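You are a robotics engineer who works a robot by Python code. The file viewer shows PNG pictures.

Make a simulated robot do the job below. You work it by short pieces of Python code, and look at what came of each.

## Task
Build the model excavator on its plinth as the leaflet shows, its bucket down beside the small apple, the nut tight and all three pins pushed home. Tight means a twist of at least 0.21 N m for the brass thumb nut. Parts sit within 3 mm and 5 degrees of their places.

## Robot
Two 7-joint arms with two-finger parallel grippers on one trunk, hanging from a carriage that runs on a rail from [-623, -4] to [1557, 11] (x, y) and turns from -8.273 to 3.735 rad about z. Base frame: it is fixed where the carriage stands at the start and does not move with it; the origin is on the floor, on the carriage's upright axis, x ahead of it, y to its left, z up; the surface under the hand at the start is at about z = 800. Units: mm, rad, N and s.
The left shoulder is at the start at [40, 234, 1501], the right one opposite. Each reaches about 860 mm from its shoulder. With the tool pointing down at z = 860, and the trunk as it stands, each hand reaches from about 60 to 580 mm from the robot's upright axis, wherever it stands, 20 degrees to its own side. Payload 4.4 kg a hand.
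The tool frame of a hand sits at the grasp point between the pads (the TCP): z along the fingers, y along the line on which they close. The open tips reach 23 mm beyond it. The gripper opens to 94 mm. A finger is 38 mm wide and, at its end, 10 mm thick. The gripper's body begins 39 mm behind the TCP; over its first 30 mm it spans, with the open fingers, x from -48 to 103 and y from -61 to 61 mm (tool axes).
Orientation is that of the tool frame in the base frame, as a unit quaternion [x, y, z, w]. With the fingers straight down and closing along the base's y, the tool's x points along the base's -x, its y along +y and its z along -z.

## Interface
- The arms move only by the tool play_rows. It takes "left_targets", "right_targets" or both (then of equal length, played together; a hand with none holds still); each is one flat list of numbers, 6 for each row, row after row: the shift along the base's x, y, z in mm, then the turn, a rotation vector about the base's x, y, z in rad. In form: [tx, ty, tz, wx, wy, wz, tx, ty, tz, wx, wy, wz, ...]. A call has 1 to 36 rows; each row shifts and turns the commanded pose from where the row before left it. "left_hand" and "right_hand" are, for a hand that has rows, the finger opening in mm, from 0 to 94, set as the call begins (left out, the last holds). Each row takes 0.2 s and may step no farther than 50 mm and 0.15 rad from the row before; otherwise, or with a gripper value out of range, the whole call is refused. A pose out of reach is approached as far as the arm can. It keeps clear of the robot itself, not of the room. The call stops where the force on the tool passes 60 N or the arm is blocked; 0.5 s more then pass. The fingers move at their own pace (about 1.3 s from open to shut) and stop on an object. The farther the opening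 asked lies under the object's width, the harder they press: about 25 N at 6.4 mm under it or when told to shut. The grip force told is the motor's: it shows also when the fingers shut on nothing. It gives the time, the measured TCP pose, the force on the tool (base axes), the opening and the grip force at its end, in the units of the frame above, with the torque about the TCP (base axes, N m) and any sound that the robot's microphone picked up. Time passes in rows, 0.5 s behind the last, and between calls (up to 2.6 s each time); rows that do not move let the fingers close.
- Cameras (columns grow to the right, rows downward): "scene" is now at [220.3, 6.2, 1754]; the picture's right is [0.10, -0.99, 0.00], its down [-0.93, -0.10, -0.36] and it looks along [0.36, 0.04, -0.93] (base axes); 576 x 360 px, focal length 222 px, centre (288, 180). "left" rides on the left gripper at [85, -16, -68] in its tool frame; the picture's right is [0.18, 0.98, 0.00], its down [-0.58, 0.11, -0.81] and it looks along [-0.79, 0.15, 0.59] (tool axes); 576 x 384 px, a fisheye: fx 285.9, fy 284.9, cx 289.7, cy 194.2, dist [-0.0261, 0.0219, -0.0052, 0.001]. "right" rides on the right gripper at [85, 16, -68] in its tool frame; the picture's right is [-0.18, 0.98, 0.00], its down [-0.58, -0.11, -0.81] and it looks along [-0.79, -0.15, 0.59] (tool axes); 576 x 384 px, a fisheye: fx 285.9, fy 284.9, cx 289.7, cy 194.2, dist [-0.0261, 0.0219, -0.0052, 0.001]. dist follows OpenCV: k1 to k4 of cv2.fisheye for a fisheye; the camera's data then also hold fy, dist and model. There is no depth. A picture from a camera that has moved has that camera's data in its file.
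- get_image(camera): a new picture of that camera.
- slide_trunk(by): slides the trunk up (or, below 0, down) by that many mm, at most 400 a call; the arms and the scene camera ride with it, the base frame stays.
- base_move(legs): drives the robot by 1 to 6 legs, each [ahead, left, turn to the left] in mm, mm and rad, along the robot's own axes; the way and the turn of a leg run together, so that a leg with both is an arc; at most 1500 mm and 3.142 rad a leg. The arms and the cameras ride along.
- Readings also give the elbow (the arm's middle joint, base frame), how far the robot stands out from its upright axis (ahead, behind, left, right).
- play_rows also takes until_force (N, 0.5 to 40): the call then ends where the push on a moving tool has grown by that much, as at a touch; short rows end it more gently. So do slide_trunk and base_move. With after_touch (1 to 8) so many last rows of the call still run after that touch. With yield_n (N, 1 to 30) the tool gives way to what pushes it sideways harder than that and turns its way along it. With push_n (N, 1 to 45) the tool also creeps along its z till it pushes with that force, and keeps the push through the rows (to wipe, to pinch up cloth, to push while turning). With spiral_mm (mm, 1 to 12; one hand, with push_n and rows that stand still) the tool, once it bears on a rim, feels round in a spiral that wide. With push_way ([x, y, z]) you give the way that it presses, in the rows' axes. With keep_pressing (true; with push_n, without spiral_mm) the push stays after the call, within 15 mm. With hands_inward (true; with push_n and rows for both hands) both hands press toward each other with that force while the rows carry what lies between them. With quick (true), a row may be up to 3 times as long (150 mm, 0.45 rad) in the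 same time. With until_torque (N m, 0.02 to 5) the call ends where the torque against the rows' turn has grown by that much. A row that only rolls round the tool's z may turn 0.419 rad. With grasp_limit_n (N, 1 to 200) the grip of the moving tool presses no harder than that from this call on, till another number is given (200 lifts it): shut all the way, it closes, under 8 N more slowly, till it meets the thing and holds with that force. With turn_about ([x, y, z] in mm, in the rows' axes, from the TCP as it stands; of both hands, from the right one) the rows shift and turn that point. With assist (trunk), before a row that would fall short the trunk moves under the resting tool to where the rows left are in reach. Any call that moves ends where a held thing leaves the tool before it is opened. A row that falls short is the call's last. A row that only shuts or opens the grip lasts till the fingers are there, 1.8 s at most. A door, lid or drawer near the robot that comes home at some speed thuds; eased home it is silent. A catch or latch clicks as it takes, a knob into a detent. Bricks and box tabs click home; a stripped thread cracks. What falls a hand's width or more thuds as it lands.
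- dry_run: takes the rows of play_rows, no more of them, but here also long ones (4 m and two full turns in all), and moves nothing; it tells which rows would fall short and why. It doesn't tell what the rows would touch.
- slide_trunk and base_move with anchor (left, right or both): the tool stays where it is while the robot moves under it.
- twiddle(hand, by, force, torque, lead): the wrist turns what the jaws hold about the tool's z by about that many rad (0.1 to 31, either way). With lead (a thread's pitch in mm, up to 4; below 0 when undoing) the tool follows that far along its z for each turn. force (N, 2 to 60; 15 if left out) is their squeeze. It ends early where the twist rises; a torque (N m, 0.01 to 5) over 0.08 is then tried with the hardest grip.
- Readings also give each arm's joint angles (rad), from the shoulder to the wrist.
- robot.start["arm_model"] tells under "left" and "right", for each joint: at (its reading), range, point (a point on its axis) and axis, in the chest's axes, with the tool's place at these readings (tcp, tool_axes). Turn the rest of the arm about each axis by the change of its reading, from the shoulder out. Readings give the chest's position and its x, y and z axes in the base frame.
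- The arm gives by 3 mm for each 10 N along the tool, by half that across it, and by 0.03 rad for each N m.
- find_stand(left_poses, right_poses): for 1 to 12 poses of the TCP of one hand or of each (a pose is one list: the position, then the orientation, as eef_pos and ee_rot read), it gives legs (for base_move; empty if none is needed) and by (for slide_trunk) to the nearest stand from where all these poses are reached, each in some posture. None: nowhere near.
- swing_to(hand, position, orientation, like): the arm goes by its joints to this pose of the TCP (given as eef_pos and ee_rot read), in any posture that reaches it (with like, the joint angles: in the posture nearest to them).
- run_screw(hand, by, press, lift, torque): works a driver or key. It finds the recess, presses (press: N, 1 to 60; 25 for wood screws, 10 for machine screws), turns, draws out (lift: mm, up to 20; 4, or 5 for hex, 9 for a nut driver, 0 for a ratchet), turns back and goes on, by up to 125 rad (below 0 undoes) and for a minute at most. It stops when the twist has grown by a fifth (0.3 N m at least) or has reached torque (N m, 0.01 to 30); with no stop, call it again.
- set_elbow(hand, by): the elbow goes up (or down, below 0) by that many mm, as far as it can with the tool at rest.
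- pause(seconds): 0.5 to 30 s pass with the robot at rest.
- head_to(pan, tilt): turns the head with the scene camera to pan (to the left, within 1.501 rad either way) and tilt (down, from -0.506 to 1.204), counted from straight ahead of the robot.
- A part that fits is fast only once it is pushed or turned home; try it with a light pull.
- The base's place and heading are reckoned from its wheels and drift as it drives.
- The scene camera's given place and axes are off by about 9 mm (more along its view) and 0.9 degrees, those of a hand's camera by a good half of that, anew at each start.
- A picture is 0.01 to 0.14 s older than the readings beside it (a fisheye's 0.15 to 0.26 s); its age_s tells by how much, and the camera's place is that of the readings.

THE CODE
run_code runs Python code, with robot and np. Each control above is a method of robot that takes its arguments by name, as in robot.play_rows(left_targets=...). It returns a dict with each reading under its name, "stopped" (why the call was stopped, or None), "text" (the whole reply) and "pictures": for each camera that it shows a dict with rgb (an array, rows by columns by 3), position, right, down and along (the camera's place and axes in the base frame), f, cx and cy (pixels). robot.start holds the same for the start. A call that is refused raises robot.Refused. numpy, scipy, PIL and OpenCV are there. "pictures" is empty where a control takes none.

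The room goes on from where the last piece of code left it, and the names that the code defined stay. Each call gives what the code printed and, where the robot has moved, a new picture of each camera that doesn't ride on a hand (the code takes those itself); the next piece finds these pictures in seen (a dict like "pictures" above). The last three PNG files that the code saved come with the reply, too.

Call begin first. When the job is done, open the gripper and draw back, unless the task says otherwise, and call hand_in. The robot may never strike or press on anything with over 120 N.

Request:
begin()

```text
The code runs in /workdir/runs/start0.
time: 0.0
left_eef_pos: [444.3, 70.3, 1089.2]
left_ee_rot: [0.0, 1.0, -0.001, 0.001]
left_force: [0.7, -0.8, -0.3]
left_torque: [0.05, 0.01, 0.01]
left_grip_width: 93.9
left_gripper_force: 0.1
left_joint angles: [0.255, -0.058, -0.415, 1.735, 0.056, -1.99, 0.438]
left_elbow: [159.4, 202.1, 1147.7]
right_eef_pos: [368.3, -258.8, 1082.6]
right_ee_rot: [0.001, 1.0, 0.0, 0.0]
right_force: [0.4, -0.8, 0.5]
right_torque: [0.0, -0.01, 0.01]
right_grip_width: 94.2
right_gripper_force: 0.0
right_joint angles: [0.009, 0.389, -0.23, 2.059, 0.41, -1.944, 0.401]
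right_elbow: [74.5, -370.0, 1152.1]
trunk travel left (down, up): [-638.0, 132.0]
robot x, y, heading: [-2.7, -0.3, 0.004]
stands out: [496.0, 94.0, 295.0, 442.0]
chest position: [-0.9, 0.1, 1500.0]
chest axes: [[1.0, 0.0, 0.0], [0.0, 1.0, 0.0], [0.0, 0.0, 1.0]]
head pan, tilt: [0.103, 1.201]
at 0 s; pictures: scene
```

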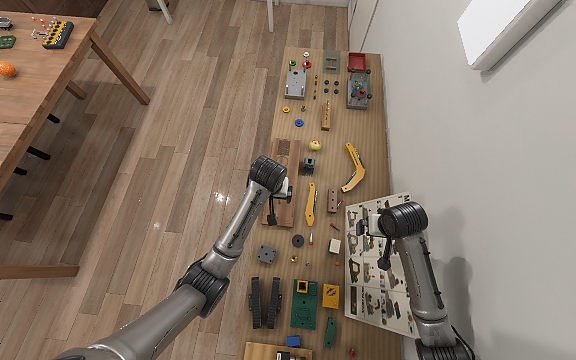

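```python
import json
from PIL import Image
for k,v in robot.start.items():
    if k not in('pictures','text'): print(k,v)
print(robot.start.get('pictures',{}).keys())
for c in ['scene','left','right']:
    r=robot.get_image(camera=c)
    p=r['pictures'][c]
    print({k:v for k,v in p.items() if k!='rgb'})
    Image.fromarray(p['rgb']).resize((p['rgb'].shape[1]*2,p['rgb'].shape[0]*2),Image.LANCZOS).save(c+'.png')
print(r['text'])
```

```text
stopped None
time 0.0
left_eef_pos [444.3, 70.3, 1089.2]
left_ee_rot [0.0, 1.0, -0.001, 0.001]
left_force [0.7, -0.8, -0.3]
left_torque [0.05, 0.01, 0.01]
left_grip_width 93.9
left_gripper_force 0.1
left_joint angles [0.255, -0.058, -0.415, 1.735, 0.056, -1.99, 0.438]
left_elbow [159.4, 202.1, 1147.7]
right_eef_pos [368.3, -258.8, 1082.6]
right_ee_rot [0.001, 1.0, 0.0, 0.0]
right_force [0.4, -0.8, 0.5]
right_torque [0.0, -0.01, 0.01]
right_grip_width 94.2
right_gripper_force 0.0
right_joint angles [0.009, 0.389, -0.23, 2.059, 0.41, -1.944, 0.401]
right_elbow [74.5, -370.0, 1152.1]
trunk travel left (down, up) [-638.0, 132.0]
robot x, y, heading [-2.7, -0.3, 0.004]
stands out [496.0, 94.0, 295.0, 442.0]
chest position [-0.9, 0.1, 1500.0]
chest axes [[1.0, 0.0, 0.0], [0.0, 1.0, 0.0], [0.0, 0.0, 1.0]]
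head pan, tilt [0.103, 1.201]
arm_model {'left': {'at': [0.25482, -0.0576, -0.41469, 1.73451, 0.0555, -1.99037, 0.43825], 'range': [[-1.15192, 2.96706], [-0.40143, 2.56563], [-2.56563, 2.56563], [0.03491, 2.51327], [-2.86234, 2.86234], [-2.00713, 2.00713], [-3.00197, 3.00197]], 'point': [[40.0, 161.4, 0.0], [40.0, 234.3, 0.0], [68.3, 227.9, -108.5], [161.8, 200.2, -353.9], [260.2, 156.0, -340.0], [443.2, 70.3, -249.8], [443.2, 70.3, -304.8]], 'axis': [[0.0, -1.0, 0.0], [0.9677, 0.0, 0.2521], [-0.2517, 0.0575, 0.9661], [-0.4032, -0.9137, -0.0506], [-0.827, 0.3875, -0.4073], [-0.4243, -0.9055, 0.0], [0.0, 0.0, 1.0]], 'slides': [False, False, False, False, False, False, False], 'tcp': [443.2, 70.3, -411.8], 'tool_axes': [[-1.0, 0.0, 0.0], [0.0, 1.0, 0.0], [0.0, 0.0, -1.0]]}, 'right': {'at': [0.0082, 0.38834, -0.22969, 2.05896, 0.40945, -1.9443, 0.40125], 'range': [[-1.15192, 2.96706], [-0.40143, 2.56563], [-2.56563, 2.56563], [0.03491, 2.51327], [-2.86234, 2.86234], [-2.00713, 2.00713], [-3.00197, 3.00197]], 'point': [[40.0, -161.4, 0.0], [40.0, -234.4, 0.0], [40.8, -276.9, -104.0], [73.3, -369.6, -349.0], [177.1, -339.1, -337.7], [366.8, -258.6, -257.0], [366.8, -258.6, -312.0]], 'axis': [[0.0, -1.0, 0.0], [-1.0, 0.0, -0.0082], [0.0075, -0.3787, -0.9255], [0.2246, -0.9012, 0.3706], [0.8571, 0.3637, 0.3649], [0.3906, -0.9206, 0.0], [0.0, 0.0, -1.0]], 'slides': [False, False, False, False, False, False, False], 'tcp': [366.8, -258.6, -419.0], 'tool_axes': [[-1.0, 0.0, 0.0], [0.0, 1.0, 0.0], [0.0, 0.0, -1.0]]}}
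dict_keys(['scene', 'right', 'left'])
{'position': array([ 220.3,    6.2, 1754. ]), 'right': array([ 0.1025, -0.9947,  0.    ]), 'down': array([-0.9271, -0.0955, -0.3624]), 'along': array([ 0.3604,  0.0371, -0.932 ]), 'f': 221.8, 'cx': 288.0, 'cy': 180.0, 'age_s': 0.123}
{'position': array([ 357.7,   54.3, 1158.6]), 'right': array([-0.1843,  0.9829,  0.0013]), 'down': array([0.581 , 0.1079, 0.8067]), 'along': array([ 0.7927,  0.1495, -0.5909]), 'f': 285.9, 'cx': 289.7, 'cy': 194.2, 'fy': 284.9, 'dist': array([-0.0261,  0.0219, -0.0052,  0.001 ]), 'model': 'fisheye', 'age_s': 0.227}
{'position': array([ 280.4, -243.3, 1150.4]), 'right': array([1.845e-01, 9.828e-01, 9.000e-04]), 'down': array([ 0.5822, -0.11  ,  0.8056]), 'along': array([ 0.7919, -0.1481, -0.5924]), 'f': 285.9, 'cx': 289.7, 'cy': 194.2, 'fy': 284.9, 'dist': array([-0.0261,  0.0219, -0.0052,  0.001 ]), 'model': 'fisheye', 'age_s': 0.184}
taken
at 0 s; pictures: scene.png, left.png, right.png
```

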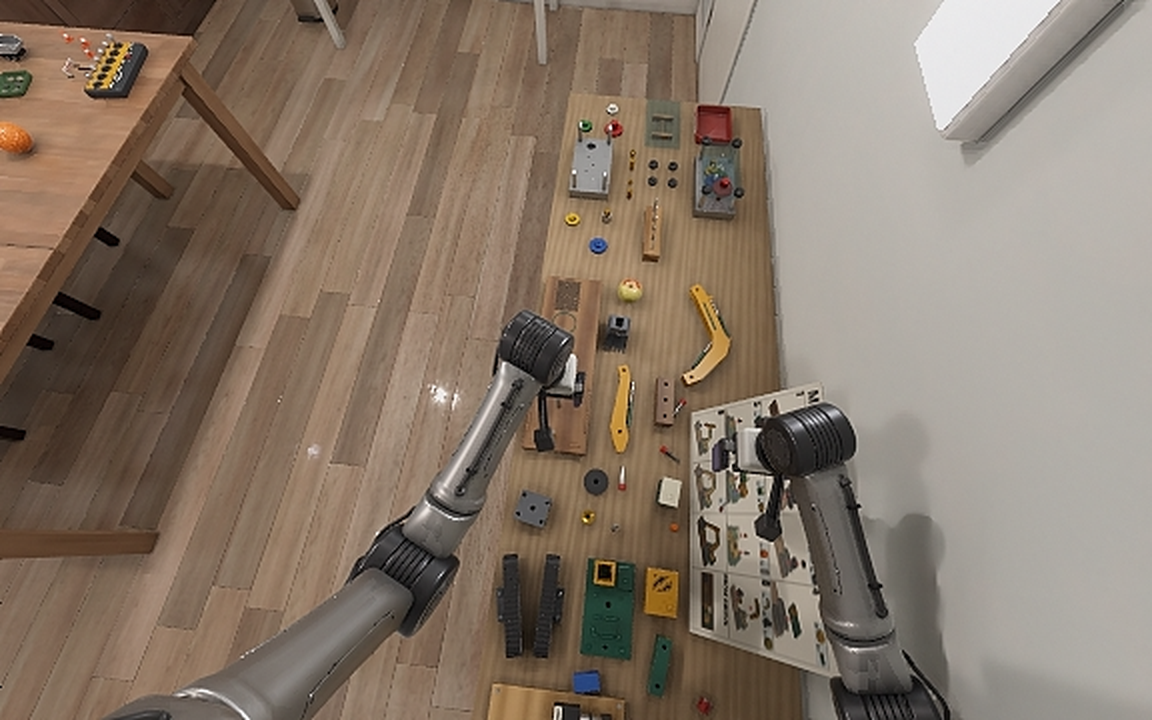

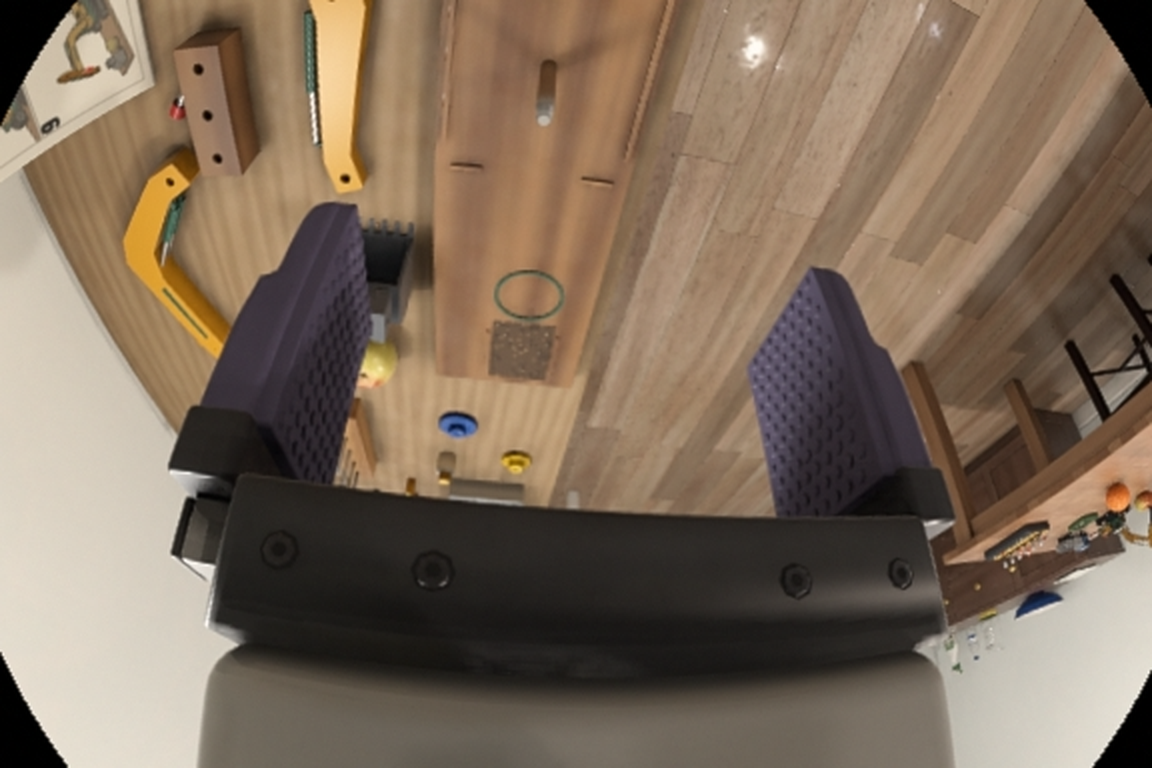

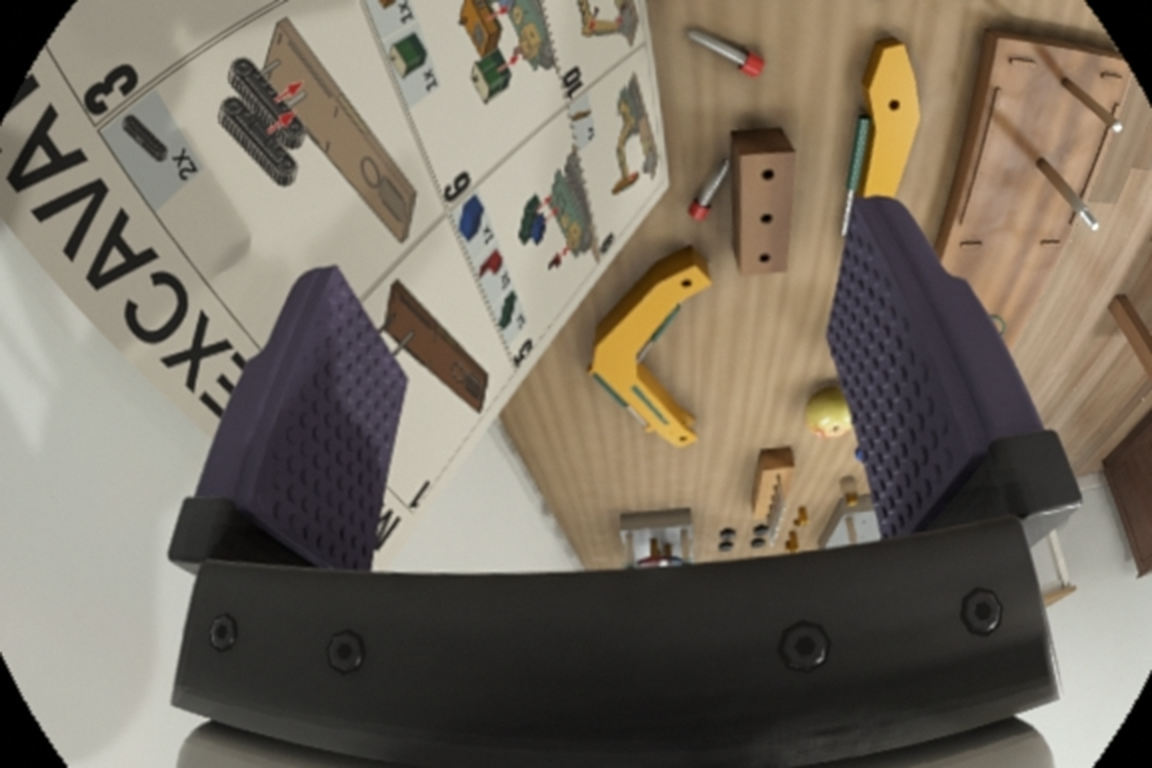

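```python
import cv2
from scipy.spatial.transform import Rotation as R
np.set_printoptions(precision=3,suppress=True,linewidth=150)
lib = r'''
import numpy as np, cv2, time
from PIL import Image, ImageDraw
from scipy.spatial.transform import Rotation as R
def cam_R(p):
    return np.array([p['right'],p['down'],p['along']],float).T
def proj(p,X):
    X=np.asarray(X,float); sh=X.shape[:-1]
    q=(X.reshape(-1,3)-np.asarray(p['position']))@cam_R(p)
    if p.get('model')=='fisheye':
        r=np.hypot(q[:,0],q[:,1])+1e-12; th=np.arctan2(r,q[:,2]); k=p['dist']
        td=th*(1+k[0]*th**2+k[1]*th**4+k[2]*th**6+k[3]*th**8)
        u=p['cx']+p['f']*td*q[:,0]/r; v=p['cy']+p['fy']*td*q[:,1]/r
    else:
        z=np.where(q[:,2]>1e-6,q[:,2],1e-6)
        u=p['cx']+p['f']*q[:,0]/z; v=p['cy']+p['f']*q[:,1]/z
    return np.stack([u,v],-1).reshape(sh+(2,))
def ray(p,u,v):
    if p.get('model')=='fisheye':
        x=(u-p['cx'])/p['f']; y=(v-p['cy'])/p['fy']; td=np.hypot(x,y)+1e-12; th=td; k=p['dist']
        for i in range(20):
            th=td/(1+k[0]*th**2+k[1]*th**4+k[2]*th**6+k[3]*th**8)
        d=np.array([np.sin(th)*x/td,np.sin(th)*y/td,np.cos(th)])
    else:
        d=np.array([(u-p['cx'])/p['f'],(v-p['cy'])/p['f'],1.]); d/=np.linalg.norm(d)
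    return cam_R(p)@d
def onz(p,u,v,z):
    d=ray(p,u,v); o=np.asarray(p['position'],float); return o+d*(z-o[2])/d[2]
def onplane(p,u,v,P,n):
    d=ray(p,u,v); o=np.asarray(p['position'],float); n=np.asarray(n,float)
    return o+d*((np.asarray(P)-o)@n)/(d@n)
def tri(obs):
    A=np.zeros((3,3)); b=np.zeros(3); L=[]
    for p,u,v in obs:
        d=ray(p,u,v); o=np.asarray(p['position'],float); M=np.eye(3)-np.outer(d,d); A+=M; b+=M@o; L.append((M,o))
    X=np.linalg.solve(A,b)
    return X,np.array([np.linalg.norm(M@(X-o)) for M,o in L])
def warp(p,O,ex,ey,w,h,s):
    # picture of plane: pixel (i,j) -> O + ex*i/s + ey*j/s
    i,j=np.meshgrid(np.arange(int(w*s)),np.arange(int(h*s)))
    X=np.asarray(O,float)+i[...,None]/s*np.asarray(ex,float)+j[...,None]/s*np.asarray(ey,float)
    uv=proj(p,X).astype(np.float32)
    return cv2.remap(p['rgb'],uv[...,0],uv[...,1],cv2.INTER_CUBIC)
def save(a,n): Image.fromarray(np.ascontiguousarray(a)).save(n if n.endswith('.png') else n+'.png')
def big(p,n,s=2,box=None,rot=False):
    a=p['rgb'] if isinstance(p,dict) else p
    if box: a=a[box[1]:box[3],box[0]:box[2]]
    a=cv2.resize(a,None,fx=s,fy=s,interpolation=cv2.INTER_CUBIC)
    if rot: a=a[::-1,::-1]
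    if n: save(a,n)
    return a
'''
open('/workdir/lib.py','w').write(lib)
exec(lib)
ps=robot.get_image(camera='scene')['pictures']['scene']
for n,(u,v) in dict(lb1=(346,206),lb2=(345,316),tl=(286,47),tr=(381,54),pl1=(273,139),pl2=(300,140),pl3=(292,227),pl4=(262,225),tracks=(265,303),deck=(304,305),cab=(331,297),blue=(293,341),red=(352,352),apple=(315,146)).items():
    print(n,onz(ps,u,v,800))
pr=robot.get_image(camera='right')['pictures']['right']
pl=robot.get_image(camera='left')['pictures']['left']
print(tri([(ps,411,191),(pr,207,255)]))
print(tri([(ps,346,206),(pr,333,95)]))
print(tri([(ps,315,146),(pr,416,206),(pl,188,182)]))
big(ps,'scene',4,(230,30,460,360))
```

```text
lb1 [ 492.972 -223.083  800.   ]
lb2 [  70.098 -222.82   800.   ]
tl [1442.217  144.136  800.   ]
tr [1442.209 -421.74   800.   ]
pl1 [799.138 140.777 800.   ]
pl2 [807.181   6.758 800.   ]
pl3 [377.088   5.183 800.   ]
pl4 [372.376 133.643 800.   ]
tracks [ 81.907  79.699 800.   ]
deck [ 90.418 -68.085 800.   ]
cab [ 127.908 -168.873  800.   ]
blue [-27.37  -37.422 800.   ]
red [ -38.418 -248.594  800.   ]
apple [780.863 -69.283 800.   ]
(array([ 497.084, -369.913, 1049.171]), array([8.458, 8.458]))
(array([ 486.45 , -220.121,  840.335]), array([7.889, 7.889]))
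(array([764.848, -64.8  , 847.33 ]), array([10.234, 10.234, 10.894]))
at 0 s; pictures: scene.png
```

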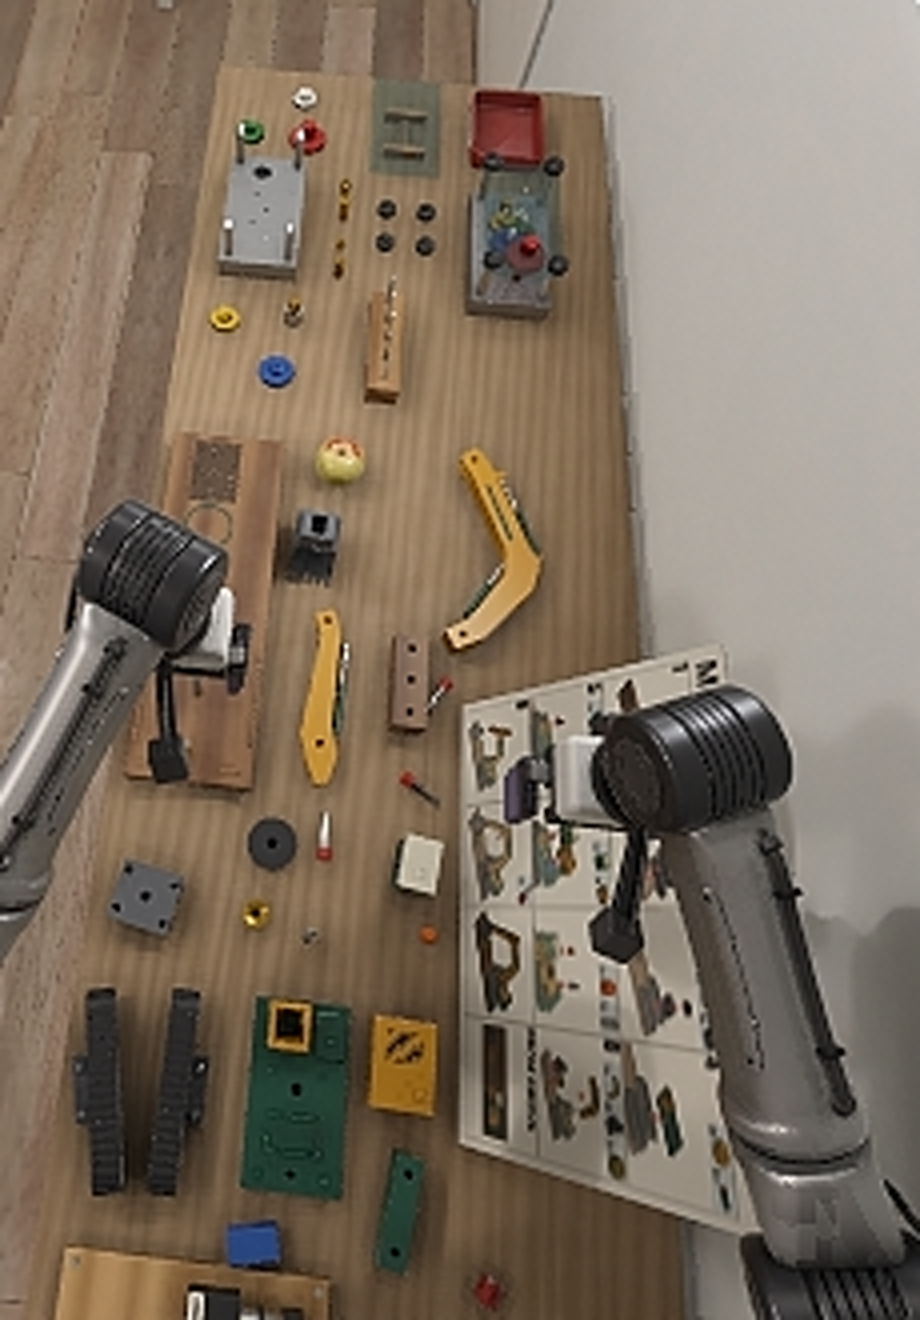

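```python
lib2 = r'''
S={}
def upd(r):
    for k,v in r.items():
        if k not in ('pictures','text'): S[k]=v
    return r
def pose(h):
    return np.array(S[h+'_eef_pos'],float), R.from_quat(S[h+'_ee_rot'])
def Rdown(yaw_deg=0):
    # yaw 0: tool x = -X, tool y=+Y
    return R.from_euler('z',yaw_deg,degrees=True)*R.from_quat([0,1,0,0])
def Rax(z,x=None,y=None):
    z=np.array(z,float); z/=np.linalg.norm(z)
    if x is not None:
        x=np.array(x,float); x-=z*(x@z); x/=np.linalg.norm(x); y=np.cross(z,x)
    else:
        y=np.array(y,float); y-=z*(y@z); y/=np.linalg.norm(y); x=np.cross(y,z)
    return R.from_matrix(np.array([x,y,z]).T)
def st(h=None):
    for hh in ([h] if h else ['left','right']):
        p,r=pose(hh); M=r.as_matrix()
        print(hh[0].upper(),'p',p.round(1),'x',M[:,0].round(3),'z',M[:,2].round(3),'F',S.get(hh+'_force'),'T',S.get(hh+'_torque'),'w',S.get(hh+'_grip_width'),'g',S.get(hh+'_gripper_force'))
def extra(r):
    known=('time','left_','right_','trunk travel','robot x','stands out','chest ','head pan')
    L=[l for l in r['text'].split('\n') if l.strip() and not l.startswith(known)]
    return ' | '.join(L)
def mkrows(p0,r0,p1,r1,step=30,astep=0.12,rv=None,nmin=1):
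    d=np.asarray(p1,float)-p0; w=(r1*r0.inv()).as_rotvec() if rv is None else np.asarray(rv,float)
    n=int(max(nmin,np.ceil(np.linalg.norm(d)/step),np.ceil(np.linalg.norm(w)/astep)))
    return [list(d/n)+list(w/n)]*n
def play(h,rows,grip=None,quiet=False,**kw):
    r=None
    for i in range(0,len(rows),36):
        a={h+'_targets':[float(x) for row in rows[i:i+36] for x in row]}
        if grip is not None: a[h+'_hand']=float(grip)
        r=upd(robot.play_rows(**a,**kw))
        e=extra(r)
        if r['stopped'] or (not quiet and e): print('  >',r['stopped'],'|',e)
        if r['stopped']: break
    return r
def go(h,p=None,r=None,step=30,astep=0.12,grip=None,rv=None,show=True,**kw):
    p0,r0=pose(h)
    if p is None: p=p0
    if r is None: r=r0
    res=play(h,mkrows(p0,r0,p,r,step,astep,rv),grip,**kw)
    if show: st(h)
    return res
def rel(h,d=(0,0,0),w=(0,0,0),step=30,astep=0.12,grip=None,show=True,**kw):
    d=np.asarray(d,float); w=np.asarray(w,float)
    n=int(max(1,np.ceil(np.linalg.norm(d)/step),np.ceil(np.linalg.norm(w)/astep)))
    res=play(h,[list(d/n)+list(w/n)]*n,grip,**kw)
    if show: st(h)
    return res
def grip(h,w,show=True,**kw):
    res=play(h,[[0]*6],w,**kw)
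    if show: st(h)
    return res
PICS={}
def snap(c,name=None):
    r=upd(robot.get_image(camera=c)); p=r['pictures'][c]
    p=dict(p); p['cam']=c
    if c!='scene':
        p['tp'],p['tr']=pose(c)
    p['base']=S.get('robot x, y, heading')
    if name: PICS[name]=p
    return p
def dry(h,p,r,rv=None):
    p0,r0=pose(h); rows=mkrows(p0,r0,p,r,200,0.5,rv)
    res=robot.dry_run(**{h+'_targets':[float(x) for row in rows for x in row]})
    print(res['text'])
'''
open('/workdir/lib2.py','w').write(lib2)
exec(lib2)
upd(robot.start)
r=go('left',[400,330,1150])
print(r['text']); print(r.keys())
r=go('right',[380,-130,1082],Rdown(-90))
print(r['text'])
p=snap('right','lf0'); big(p,'a',2,rot=True)
```

```text
> None | left joints allow a turn about the tool's z of: [3.84, -2.443]
L p [ 399.1  330.1 1151.4] x [-1.    -0.    -0.002] z [ 0.002 -0.002 -1.   ] F [-0.4, -0.8, 0.5] T [0.01, -0.01, -0.03] w 93.9 g 0.1
time: 2.5
left_eef_pos: [399.1, 330.1, 1151.4]
left_ee_rot: [0.0, 1.0, -0.001, 0.001]
left_force: [-0.4, -0.8, 0.5]
left_torque: [0.01, -0.01, -0.03]
left_grip_width: 93.9
left_gripper_force: 0.1
left_joint angles: [0.284, 0.906, -0.508, 2.059, 0.942, -1.742, 0.7]
left_elbow: [134.3, 519.1, 1278.2]
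right_eef_pos: [368.3, -258.9, 1082.6]
right_ee_rot: [0.001, 1.0, 0.0, 0.0]
right_force: [-0.3, 0.0, -0.2]
right_torque: [-0.01, -0.02, -0.01]
right_grip_width: 94.2
right_gripper_force: 0.0
right_joint angles: [0.007, 0.387, -0.23, 2.058, 0.408, -1.943, 0.401]
right_elbow: [74.5, -370.0, 1152.1]
left joints allow a turn about the tool's z of: [3.84, -2.443]
trunk travel left (down, up): [-638.0, 132.0]
robot x, y, heading: [-2.7, -0.3, 0.004]
stands out: [453.0, 94.0, 605.0, 442.0]
chest position: [-0.2, -0.3, 1502.4]
chest axes: [[1.0, -0.0001, 0.0001], [0.0001, 1.0, -0.0001], [-0.0001, 0.0001, 1.0]]
head pan, tilt: [0.103, 1.201]
dict_keys(['stopped', 'text', 'time', 'left_eef_pos', 'left_ee_rot', 'left_force', 'left_torque', 'left_grip_width', 'left_gripper_force', 'left_joint angles', 'left_elbow', 'right_eef_pos', 'right_ee_rot', 'right_force', 'right_torque', 'right_grip_width', 'right_gripper_force', 'right_joint angles', 'right_elbow', "left joints allow a turn about the tool's z of", 'trunk travel left (down, up)', 'robot x, y, heading', 'stands out', 'chest position', 'chest axes', 'head pan, tilt', 'pictures'])
  > None | right joints allow a turn about the tool's z of: [0.873, -6.283]
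R p [ 378.7 -129.3 1081.3] x [ 0.003  1.    -0.003] z [-0.003 -0.003 -1.   ] F [-0.2, 0.1, 0.1] T [-0.01, 0.0, 0.02] w 94.2 g 0.0
time: 5.8
left_eef_pos: [399.0, 329.9, 1151.1]
left_ee_rot: [0.0, 1.0, -0.001, 0.001]
left_force: [-0.1, 0.6, -0.6]
left_torque: [-0.02, 0.01, 0.01]
left_grip_width: 93.9
left_gripper_force: 0.0
left_joint angles: [0.286, 0.906, -0.508, 2.059, 0.942, -1.744, 0.7]
left_elbow: [134.3, 519.1, 1278.2]
right_eef_pos: [378.7, -129.3, 1081.3]
right_ee_rot: [0.708, 0.706, -0.002, 0.0]
right_force: [-0.2, 0.1, 0.1]
right_torque: [-0.01, 0.0, 0.02]
right_grip_width: 94.2
right_gripper_force: 0.0
right_joint angles: [0.101, 0.133, -0.431, 1.979, 0.176, -2.014, 2.07]
right_elbow: [105.4, -269.9, 1133.1]
right joints allow a turn about the tool's z of: [0.873, -6.283]
trunk travel left (down, up): [-638.0, 132.0]
robot x, y, heading: [-2.7, -0.3, 0.004]
stands out: [453.0, 94.0, 604.0, 337.0]
chest position: [-0.4, -0.2, 1502.1]
chest axes: [[1.0, 0.0, -0.0001], [0.0, 1.0, 0.0], [0.0001, 0.0, 1.0]]
head pan, tilt: [0.103, 1.201]
at 6 s; pictures: scene, a.png
```

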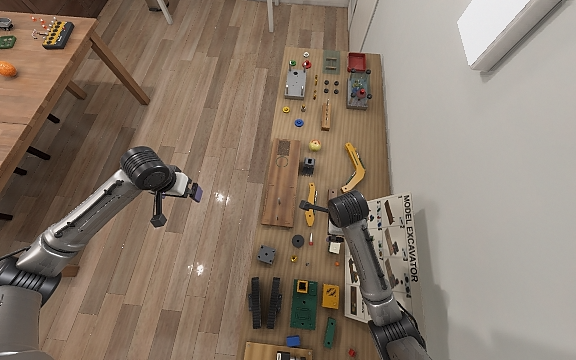

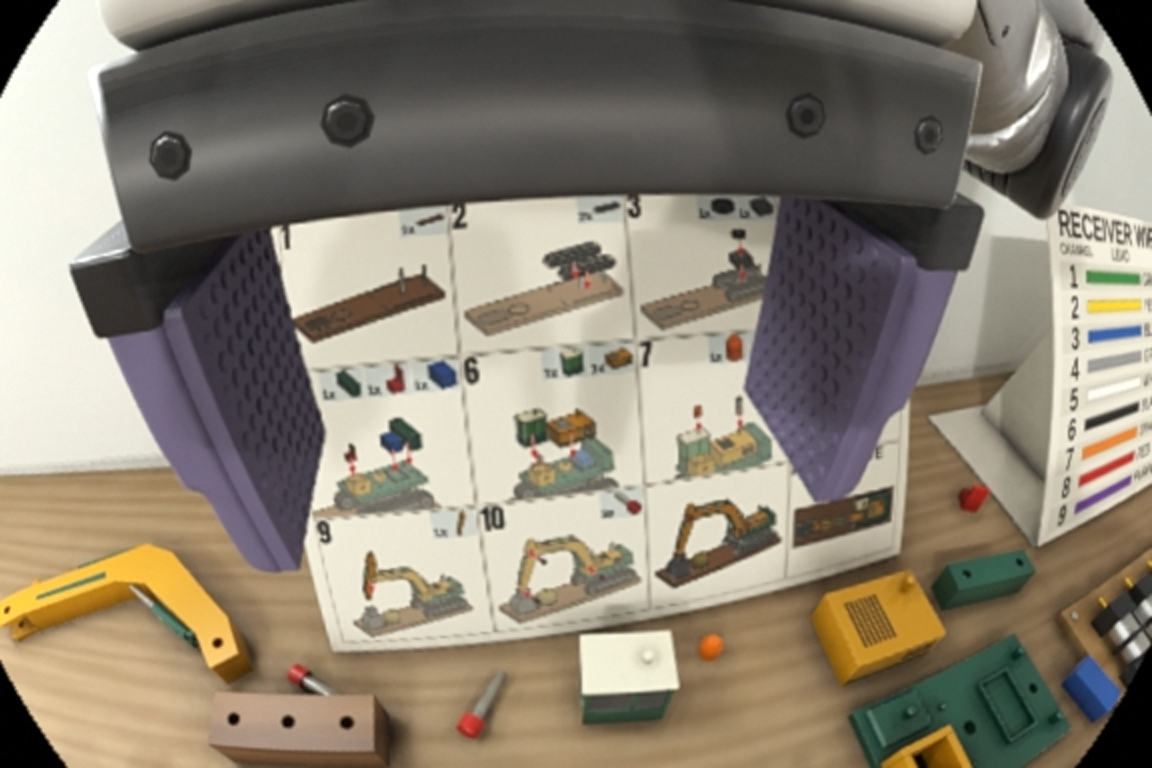

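```python
def ur(p,x,y,s=2): return (p,(1152-x)/s-0.5,(768-y)/s-0.5)
p0=PICS['lf0']
print(onz(*ur(p0,333,652),800), onz(*ur(p0,900,553),800))
a=np.radians(20)
Rl=Rax([0,-np.sin(a),-np.cos(a)],x=[0,1,0])
dry('right',[280,-170,1050],Rl)
go('right',[280,-170,1050],Rl)
p=snap('right','lf1'); big(p,'a',2,rot=True)
```

```text
[ 525.42  -232.876  800.   ] [  83.382 -227.092  800.   ]
every row is in reach
  > stopped in row 4 (right hand): the arm was blocked; the commanded pose is now the measured one | right joints allow a turn about the tool's z of: [0.349, -6.283] | the right forearm leant on something, up to 63 N | hardest press of base, trunk or arm so far: 57 N | stops so far: 1 | stopped in row 4 (right hand): the arm was blocked; the commanded pose is now the measured one
R p [ 297.6 -141.4 1056.3] x [-0.013  0.969 -0.246] z [-0.003 -0.246 -0.969] F [-0.5, -0.8, 0.0] T [0.0, -0.02, 0.03] w 94.2 g 0.0
at 8 s; hardest press of base, trunk or arm so far: 57 N; pictures: scene, a.png
```

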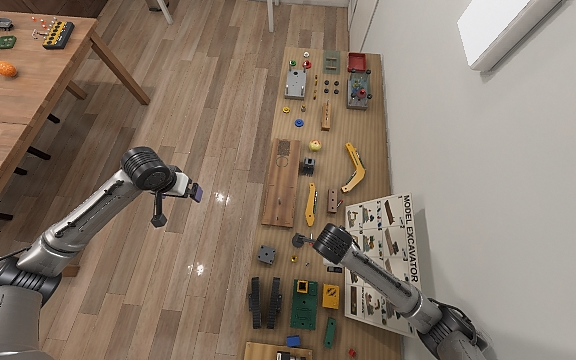

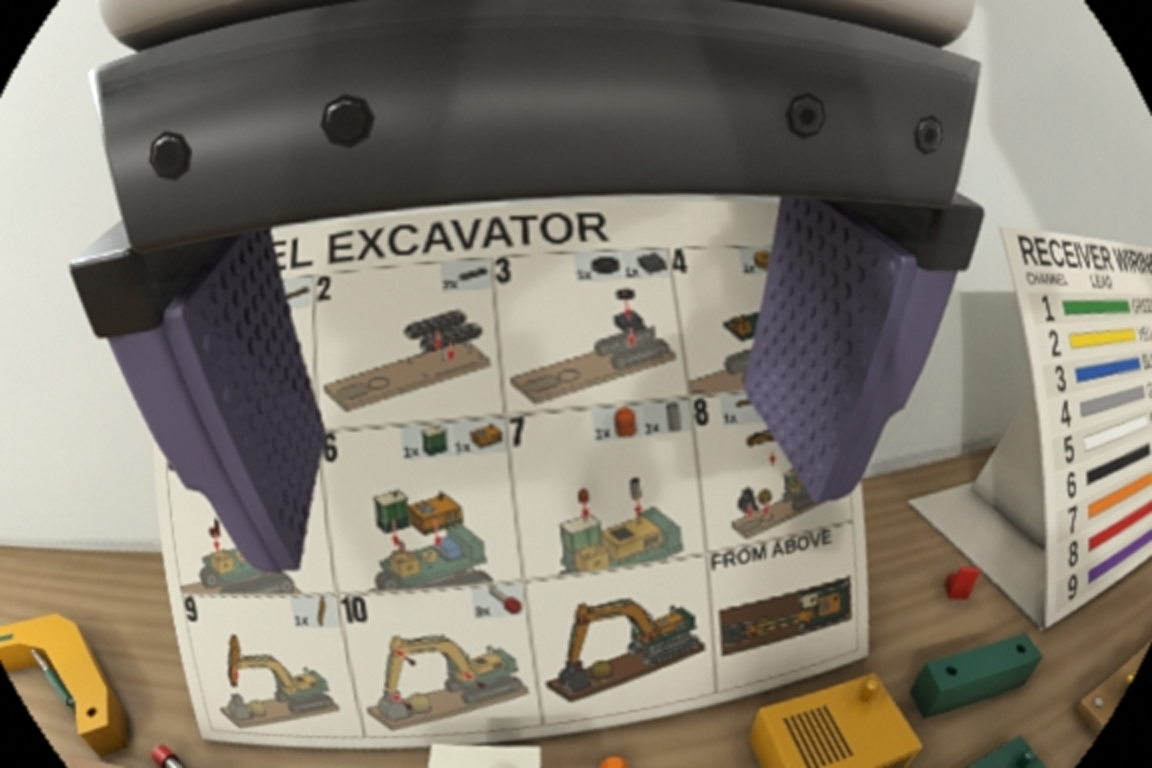

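```python
for k,v in S.items(): print(k,v)
lib3=r'''
AM=robot.start['arm_model']
def fk(h,q,chest=None):
    m=AM[h]; T=np.eye(4); pts=[]; axs=[]
    for i in range(7):
        a=np.array(m['axis'][i]); a=a/np.linalg.norm(a); p=np.array(m['point'][i])
        pts.append(T[:3,:3]@p+T[:3,3]); axs.append(T[:3,:3]@a)
        Rm=R.from_rotvec(a*(q[i]-m['at'][i])).as_matrix()
        Ti=np.eye(4); Ti[:3,:3]=Rm; Ti[:3,3]=p-Rm@p
        T=T@Ti
    tcp=T[:3,:3]@np.array(m['tcp'])+T[:3,3]; Rt=T[:3,:3]@np.array(m['tool_axes']).T
    if chest is None: chest=(np.array(S['chest position']),np.array(S['chest axes']).T)
    c,C=chest
    return np.array(pts)@C.T+c, np.array(axs)@C.T, C@tcp+c, C@Rt
'''
open('/workdir/lib3.py','w').write(lib3); exec(lib3)
pts,axs,tcp,Rt=fk('right',S['right_joint angles']); print(pts,tcp)
ps=snap('scene'); big(ps,'a',4,(300,170,520,360))
p1=PICS['lf1']
print(tri([ur(p0,333,652),ur(p1,203,740)]))
print(tri([ur(p0,900,553),ur(p1,868,655)]))
print(tri([ur(p0,1061,205),ur(p1,1002,229)]))
print(tri([ur(p0,1038,545),ur(p1,1045,628)]))
print(tri([ur(p0,930,415),ur(p1,908,501)]))
print(tri([ur(p0,634,205),ur(p1,503,272)]))
print(tri([ur(p0,472,370),ur(p1,331,447)]))
print(tri([ur(p0,647,354),ur(p1,518,431)]))
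print(tri([ur(p0,494,518),ur(p1,354,610)]))
print(tri([ur(p0,324,533),ur(p1,192,609)]))
```

```text
stopped None
time 7.9
left_eef_pos [398.9, 329.8, 1152.4]
left_ee_rot [0.0, 1.0, -0.001, 0.001]
left_force [0.8, 0.5, -0.2]
left_torque [-0.05, 0.0, 0.04]
left_grip_width 93.9
left_gripper_force 0.1
left_joint angles [0.286, 0.904, -0.51, 2.059, 0.941, -1.744, 0.7]
left_elbow [135.2, 519.8, 1276.8]
right_eef_pos [297.6, -141.4, 1056.3]
right_ee_rot [0.697, 0.706, -0.089, 0.086]
right_force [-0.5, -0.8, 0.0]
right_torque [0.0, -0.02, 0.03]
right_grip_width 94.2
right_gripper_force 0.0
right_joint angles [0.216, 0.463, -0.958, 2.082, 0.326, -2.014, 2.588]
right_elbow [132.4, -377.9, 1166.8]
trunk travel left (down, up) [-639.0, 131.0]
robot x, y, heading [-2.5, -0.3, 0.004]
stands out [453.0, 94.0, 604.0, 456.0]
chest position [-0.2, -0.2, 1502.6]
chest axes [[1.0, 0.0001, -0.0001], [-0.0001, 1.0, 0.0], [0.0001, 0.0, 1.0]]
head pan, tilt [0.103, 1.201]
arm_model {'left': {'at': [0.25482, -0.0576, -0.41469, 1.73451, 0.0555, -1.99037, 0.43825], 'range': [[-1.15192, 2.96706], [-0.40143, 2.56563], [-2.56563, 2.56563], [0.03491, 2.51327], [-2.86234, 2.86234], [-2.00713, 2.00713], [-3.00197, 3.00197]], 'point': [[40.0, 161.4, 0.0], [40.0, 234.3, 0.0], [68.3, 227.9, -108.5], [161.8, 200.2, -353.9], [260.2, 156.0, -340.0], [443.2, 70.3, -249.8], [443.2, 70.3, -304.8]], 'axis': [[0.0, -1.0, 0.0], [0.9677, 0.0, 0.2521], [-0.2517, 0.0575, 0.9661], [-0.4032, -0.9137, -0.0506], [-0.827, 0.3875, -0.4073], [-0.4243, -0.9055, 0.0], [0.0, 0.0, 1.0]], 'slides': [False, False, False, False, False, False, False], 'tcp': [443.2, 70.3, -411.8], 'tool_axes': [[-1.0, 0.0, 0.0], [0.0, 1.0, 0.0], [0.0, 0.0, -1.0]]}, 'right': {'at': [0.0082, 0.38834, -0.22969, 2.05896, 0.40945, -1.9443, 0.40125], 'range':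 [[-1.15192, 2.96706], [-0.40143, 2.56563], [-2.56563, 2.56563], [0.03491, 2.51327], [-2.86234, 2.86234], [-2.00713, 2.00713], [-3.00197, 3.00197]], 'point': [[40.0, -161.4, 0.0], [40.0, -234.4, 0.0], [40.8, -276.9, -104.0], [73.3, -369.6, -349.0], [177.1, -339.1, -337.7], [366.8, -258.6, -257.0], [366.8, -258.6, -312.0]], 'axis': [[0.0, -1.0, 0.0], [-1.0, 0.0, -0.0082], [0.0075, -0.3787, -0.9255], [0.2246, -0.9012, 0.3706], [0.8571, 0.3637, 0.3649], [0.3906, -0.9206, 0.0], [0.0, 0.0, -1.0]], 'slides': [False, False, False, False, False, False, False], 'tcp': [366.8, -258.6, -419.0], 'tool_axes': [[-1.0, 0.0, 0.0], [0.0, 1.0, 0.0], [0.0, 0.0, -1.0]]}}
left joints allow a turn about the tool's z of [3.84, -2.443]
right joints allow a turn about the tool's z of [0.349, -6.283]
taken 
the right forearm leant on something, up to 63 N 
hardest press of base, trunk or arm so far 57 N
stops so far 1
stopped in row 4 (right hand) the arm was blocked; the commanded pose is now the measured one
[[  39.816 -161.596 1502.596]
 [  39.823 -234.596 1502.596]
 [  61.316 -284.733 1404.376]
 [ 131.626 -378.898 1168.02 ]
 [ 195.051 -290.621 1163.908]
 [ 297.848 -100.973 1213.356]
 [ 297.661 -114.48  1160.04 ]] [ 297.297 -140.756 1056.317]
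(array([ 519.349, -220.476,  817.447]), array([2.8, 2.8]))
(array([ 111.953, -209.891,  830.663]), array([1.346, 1.346]))
(array([   7.121, -272.585, 1080.197]), array([7.082, 7.082]))
(array([  -5.491, -159.47 ,  847.911]), array([2.015, 2.015]))
(array([ -14.998, -335.428,  840.059]), array([3.293, 3.293]))
(array([ 300.775, -346.383, 1043.535]), array([2.873, 2.873]))
(array([ 401.02 , -304.015,  969.449]), array([2.469, 2.469]))
(array([ 301.71 , -301.189,  969.699]), array([2.392, 2.392]))
(array([ 399.08 , -258.729,  895.509]), array([2.727, 2.727]))
(array([ 503.554, -262.735,  892.499]), array([2.301, 2.301]))
at 8 s; hardest press of base, trunk or arm so far: 57 N; pictures: a.png
```

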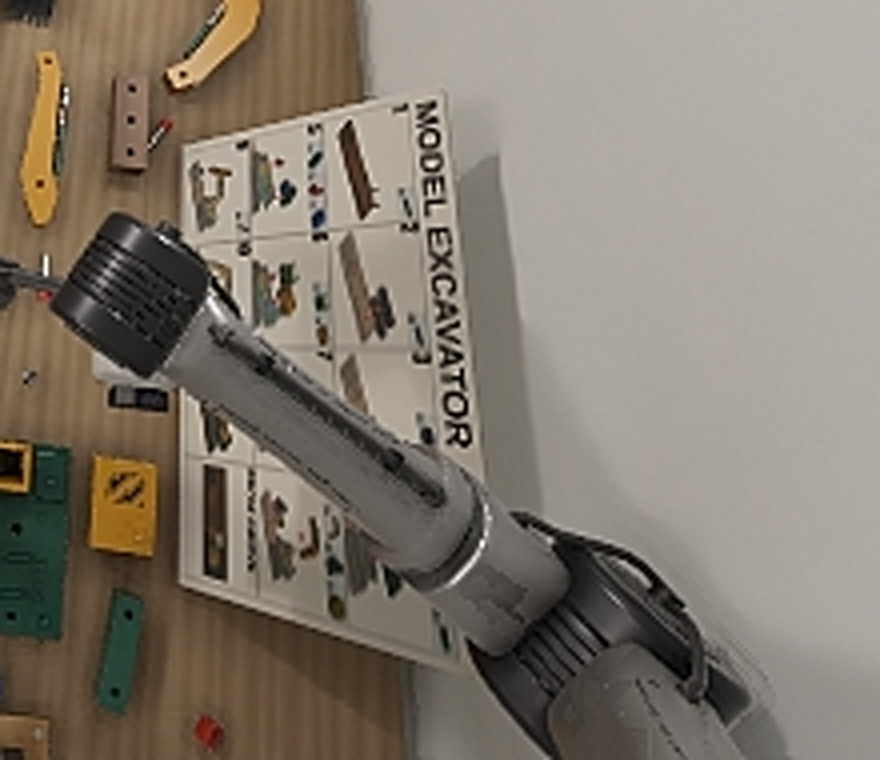

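```python
def el():
    print('   elbows L',S['left_elbow'],'R',S['right_elbow'],'out',S['stands out'],'chest',S['chest position'],'base',S['robot x, y, heading'])
go('right',[325,-125,1066],Rax([0,-0.15,-1],x=[0,1,0])); el()
if S['right_elbow'][1]>-375:
    r=upd(robot.slide_trunk(by=90)); print(extra(r)); el()
    print(S['right_joint angles'])
```

```text
> None | right joints allow a turn about the tool's z of: [0.524, -6.283] | hardest press of base, trunk or arm so far: 57 N | stops so far: 1
R p [ 326.2 -124.2 1066. ] x [-0.004  0.989 -0.148] z [-0.001 -0.148 -0.989] F [-0.6, -0.2, 0.1] T [-0.01, 0.01, -0.01] w 94.2 g 0.0
   elbows L [135.2, 519.8, 1276.8] R [144.3, -366.4, 1167.8] out [453.0, 94.0, 604.0, 443.0] chest [-0.3, -0.2, 1502.8] base [-2.7, -0.3, 0.004]
hardest press of base, trunk or arm so far: 57 N | stops so far: 1
   elbows L [134.6, 517.4, 1364.8] R [143.7, -364.3, 1253.0] out [453.0, 94.0, 604.0, 444.0] chest [-0.7, 0.3, 1590.9] base [-2.7, -0.3, 0.004]
[0.248, 0.426, -0.899, 2.051, 0.387, -1.967, 2.562]
at 10 s; hardest press of base, trunk or arm so far: 57 N; pictures: scene
```

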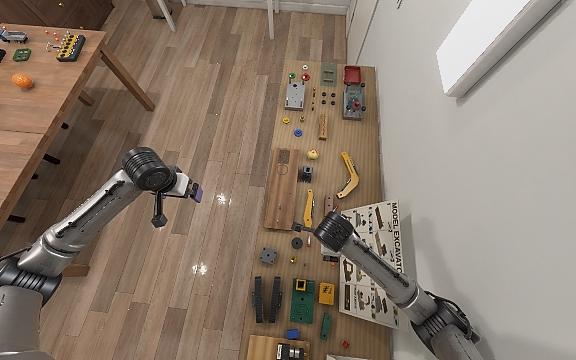

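```python
_extra=extra
def extra(r):
    known=('time','left_','right_','trunk travel','robot x','stands out','chest ','head pan','hardest press','stops so far','left joints allow','right joints allow')
    L=[l for l in r['text'].split('\n') if l.strip() and not l.startswith(known)]
    return ' | '.join(L)
r=upd(robot.set_elbow(hand='right',by=-20)); print(extra(r)); el(); print(S['right_joint angles']); st('right')
```

```text
elbows L [134.6, 517.4, 1364.8] R [120.5, -341.8, 1241.3] out [453.0, 94.0, 604.0, 420.0] chest [-0.5, 0.2, 1590.6] base [-2.7, -0.3, 0.004]
[0.162, 0.354, -0.784, 2.053, 0.281, -2.009, 2.436]
R p [ 325.5 -124.9 1156.2] x [-0.003  0.989 -0.151] z [-0.001 -0.151 -0.989] F [0.3, -0.8, 0.4] T [0.0, 0.04, 0.02] w 94.2 g 0.1
at 11 s; hardest press of base, trunk or arm so far: 57 N; pictures: scene
```

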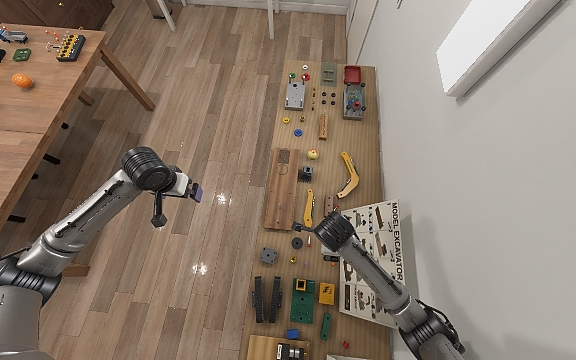

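```python
lib4=r'''
def extra(r):
    known=('time','left_','right_','trunk travel','robot x','stands out','chest ','head pan','hardest press','stops so far','left joints allow','right joints allow')
    L=[l for l in r['text'].split('\n') if l.strip() and not l.startswith(known)]
    return ' | '.join(L)
def el():
    print('   elbows L',S['left_elbow'],'R',S['right_elbow'],'chest',S['chest position'],'base',S['robot x, y, heading'])
def jq(h): print('   q',h,S[h+'_joint angles'])
class Halt(Exception): pass
def elbow_ok(h):
    e=S[h+'_elbow']
    if e[1]<-345: return False
    if e[1]<-190 and e[2]<1190 and -300<e[0]<600: return False
    if e[2]<1000 and e[1]<240: return False
    return True
def gos(h,p=None,r=None,chunk=50,achunk=0.25,rv=None,show=True,grip=None,step=25,**kw):
    p0,r0=pose(h)
    p=p0 if p is None else np.array(p,float)
    if r is None: r=r0
    w=(r*r0.inv()).as_rotvec() if rv is None else np.asarray(rv,float)
    n=int(max(1,np.ceil(np.linalg.norm(p-p0)/chunk),np.ceil(np.linalg.norm(w)/achunk)))
    for i in range(1,n+1):
        e0=S[h+'_elbow']
        pi=p0+(p-p0)*i/n; ri=R.from_rotvec(w*i/n)*r0
        res=go(h,pi,ri,step=step,show=False,grip=grip,**kw)
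        if res['stopped']: st(h); el(); raise Halt('stopped')
        if np.linalg.norm(pose(h)[0]-pi)>8: st(h); el(); jq(h); raise Halt('short')
        if not elbow_ok(h):
            st(h); el(); jq(h); raise Halt('elbow')
    if show: st(h); el()
'''
open('/workdir/lib4.py','w').write(lib4); exec(lib4)
gos('right',[330,-150,1120]); jq('right')
r=upd(robot.set_elbow(hand='right',by=-20)); el(); jq('right')
```

```text
R p [ 327.9 -149.7 1120.8] x [-0.003  0.989 -0.151] z [-0.001 -0.151 -0.989] F [0.0, -0.7, 0.0] T [0.03, 0.01, 0.01] w 94.2 g 0.1
   elbows L [134.6, 517.4, 1364.8] R [107.0, -361.1, 1250.4] chest [-0.6, 0.3, 1590.7] base [-2.7, -0.3, 0.004]
   q right [0.126, 0.407, -0.763, 1.981, 0.281, -1.883, 2.395]
Traceback (most recent call last):
  File "code8", line 34, in <module>
    gos('right',[330,-150,1120]); jq('right')
    ~~~^^^^^^^^^^^^^^^^^^^^^^^^^
Halt: elbow
at 12 s; hardest press of base, trunk or arm so far: 57 N; pictures: scene
```

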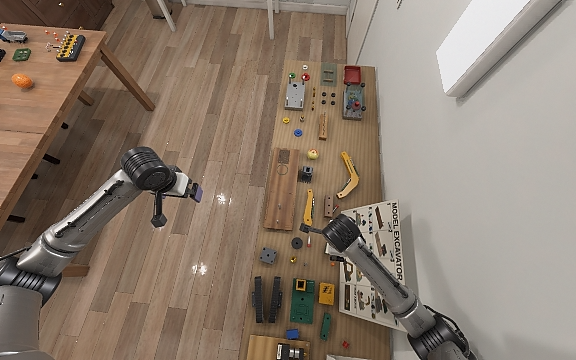

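```python
r=upd(robot.set_elbow(hand='right',by=-25)); print(extra(r)); el(); jq('right'); st('right')
```

```text
elbows L [134.6, 517.4, 1364.8] R [64.8, -307.8, 1222.0] chest [-0.5, 0.2, 1590.6] base [-2.7, -0.3, 0.004]
   q right [-0.009, 0.239, -0.553, 1.981, 0.075, -1.925, 2.149]
R p [ 329.7 -148.6 1121. ] x [-0.003  0.989 -0.15 ] z [-0.003 -0.15  -0.989] F [-0.3, 0.5, 0.3] T [0.0, 0.02, 0.0] w 94.2 g 0.1
at 13 s; hardest press of base, trunk or arm so far: 57 N; pictures: scene
```

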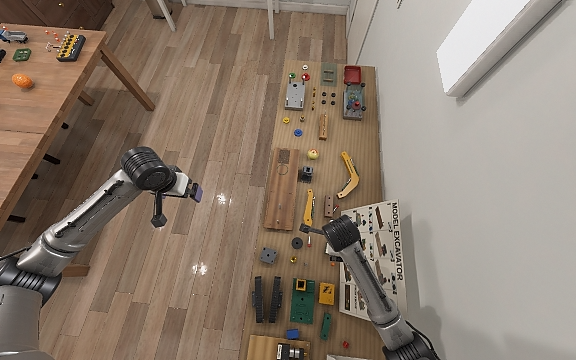

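```python
lib4b=r'''
def tuck(h='right',lim=-315):
    for i in range(3):
        if S[h+'_elbow'][1]<lim:
            r=upd(robot.set_elbow(hand=h,by=-14))
            if r['stopped']: print(extra(r)); raise Halt('tuck')
def gos(h,p=None,r=None,chunk=50,achunk=0.25,rv=None,show=True,grip=None,step=25,**kw):
    p0,r0=pose(h)
    p=p0 if p is None else np.array(p,float)
    if r is None: r=r0
    w=(r*r0.inv()).as_rotvec() if rv is None else np.asarray(rv,float)
    n=int(max(1,np.ceil(np.linalg.norm(p-p0)/chunk),np.ceil(np.linalg.norm(w)/achunk)))
    for i in range(1,n+1):
        pi=p0+(p-p0)*i/n; ri=R.from_rotvec(w*i/n)*r0
        res=go(h,pi,ri,step=step,show=False,grip=grip,**kw)
        if res['stopped']: st(h); el(); raise Halt('stopped')
        if np.linalg.norm(pose(h)[0]-pi)>8: st(h); el(); jq(h); raise Halt('short')
        tuck(h)
        if not elbow_ok(h):
            st(h); el(); jq(h); raise Halt('elbow')
    if show: st(h); el()
'''
open('/workdir/lib4.py','a').write(lib4b); exec(lib4b)
LN=np.array([0,0.86,0.51]); LN/=np.linalg.norm(LN); LU=np.array([0,-LN[2],LN[1]])
LP=np.array([0,-301.2,969.7])
a=np.radians(10); Rl=Rax([0,-np.sin(a),-np.cos(a)],x=[0,1,0])
def panel(x,row):
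    return LP+np.array([x,0,0])+LU*[52,-35,-122][row]
def lview(p,c,w=130,h=110,s=6):
    return warp(p,c+np.array([w/2,0,0])+LU*h/2,[-1,0,0],-LU,w,h,s)
r=upd(robot.set_elbow(hand='right',by=-10)); el()
gos('right',[400,-200,1080],Rl)
c=panel(455,0); gos('right',c+LN*60+LU*8)
p=snap('right','P1'); big(p,'a',2,rot=True); save(lview(p,c),'b')
```

```text
elbows L [134.6, 517.4, 1364.8] R [40.1, -268.4, 1218.8] chest [-0.6, 0.2, 1590.7] base [-2.7, -0.3, 0.004]
R p [ 397.6 -199.1 1080. ] x [-0.001  0.985 -0.173] z [ 0.002 -0.173 -0.985] F [0.7, -0.4, 0.6] T [0.01, -0.01, -0.01] w 94.2 g 0.1
   elbows L [134.6, 517.4, 1364.8] R [90.6, -285.6, 1223.4] chest [-0.7, 0.3, 1590.8] base [-2.7, -0.3, 0.004]
R p [ 455.7 -276.9 1052.1] x [-0.001  0.985 -0.172] z [ 0.003 -0.172 -0.985] F [-0.9, -1.5, -0.5] T [-0.01, -0.04, 0.0] w 94.2 g 0.2
   elbows L [134.2, 519.6, 1366.3] R [128.4, -266.4, 1228.5] chest [-0.6, 0.2, 1591.1] base [-2.7, -0.3, 0.004]
at 19 s; hardest press of base, trunk or arm so far: 57 N; pictures: scene, a.png, b.png
```

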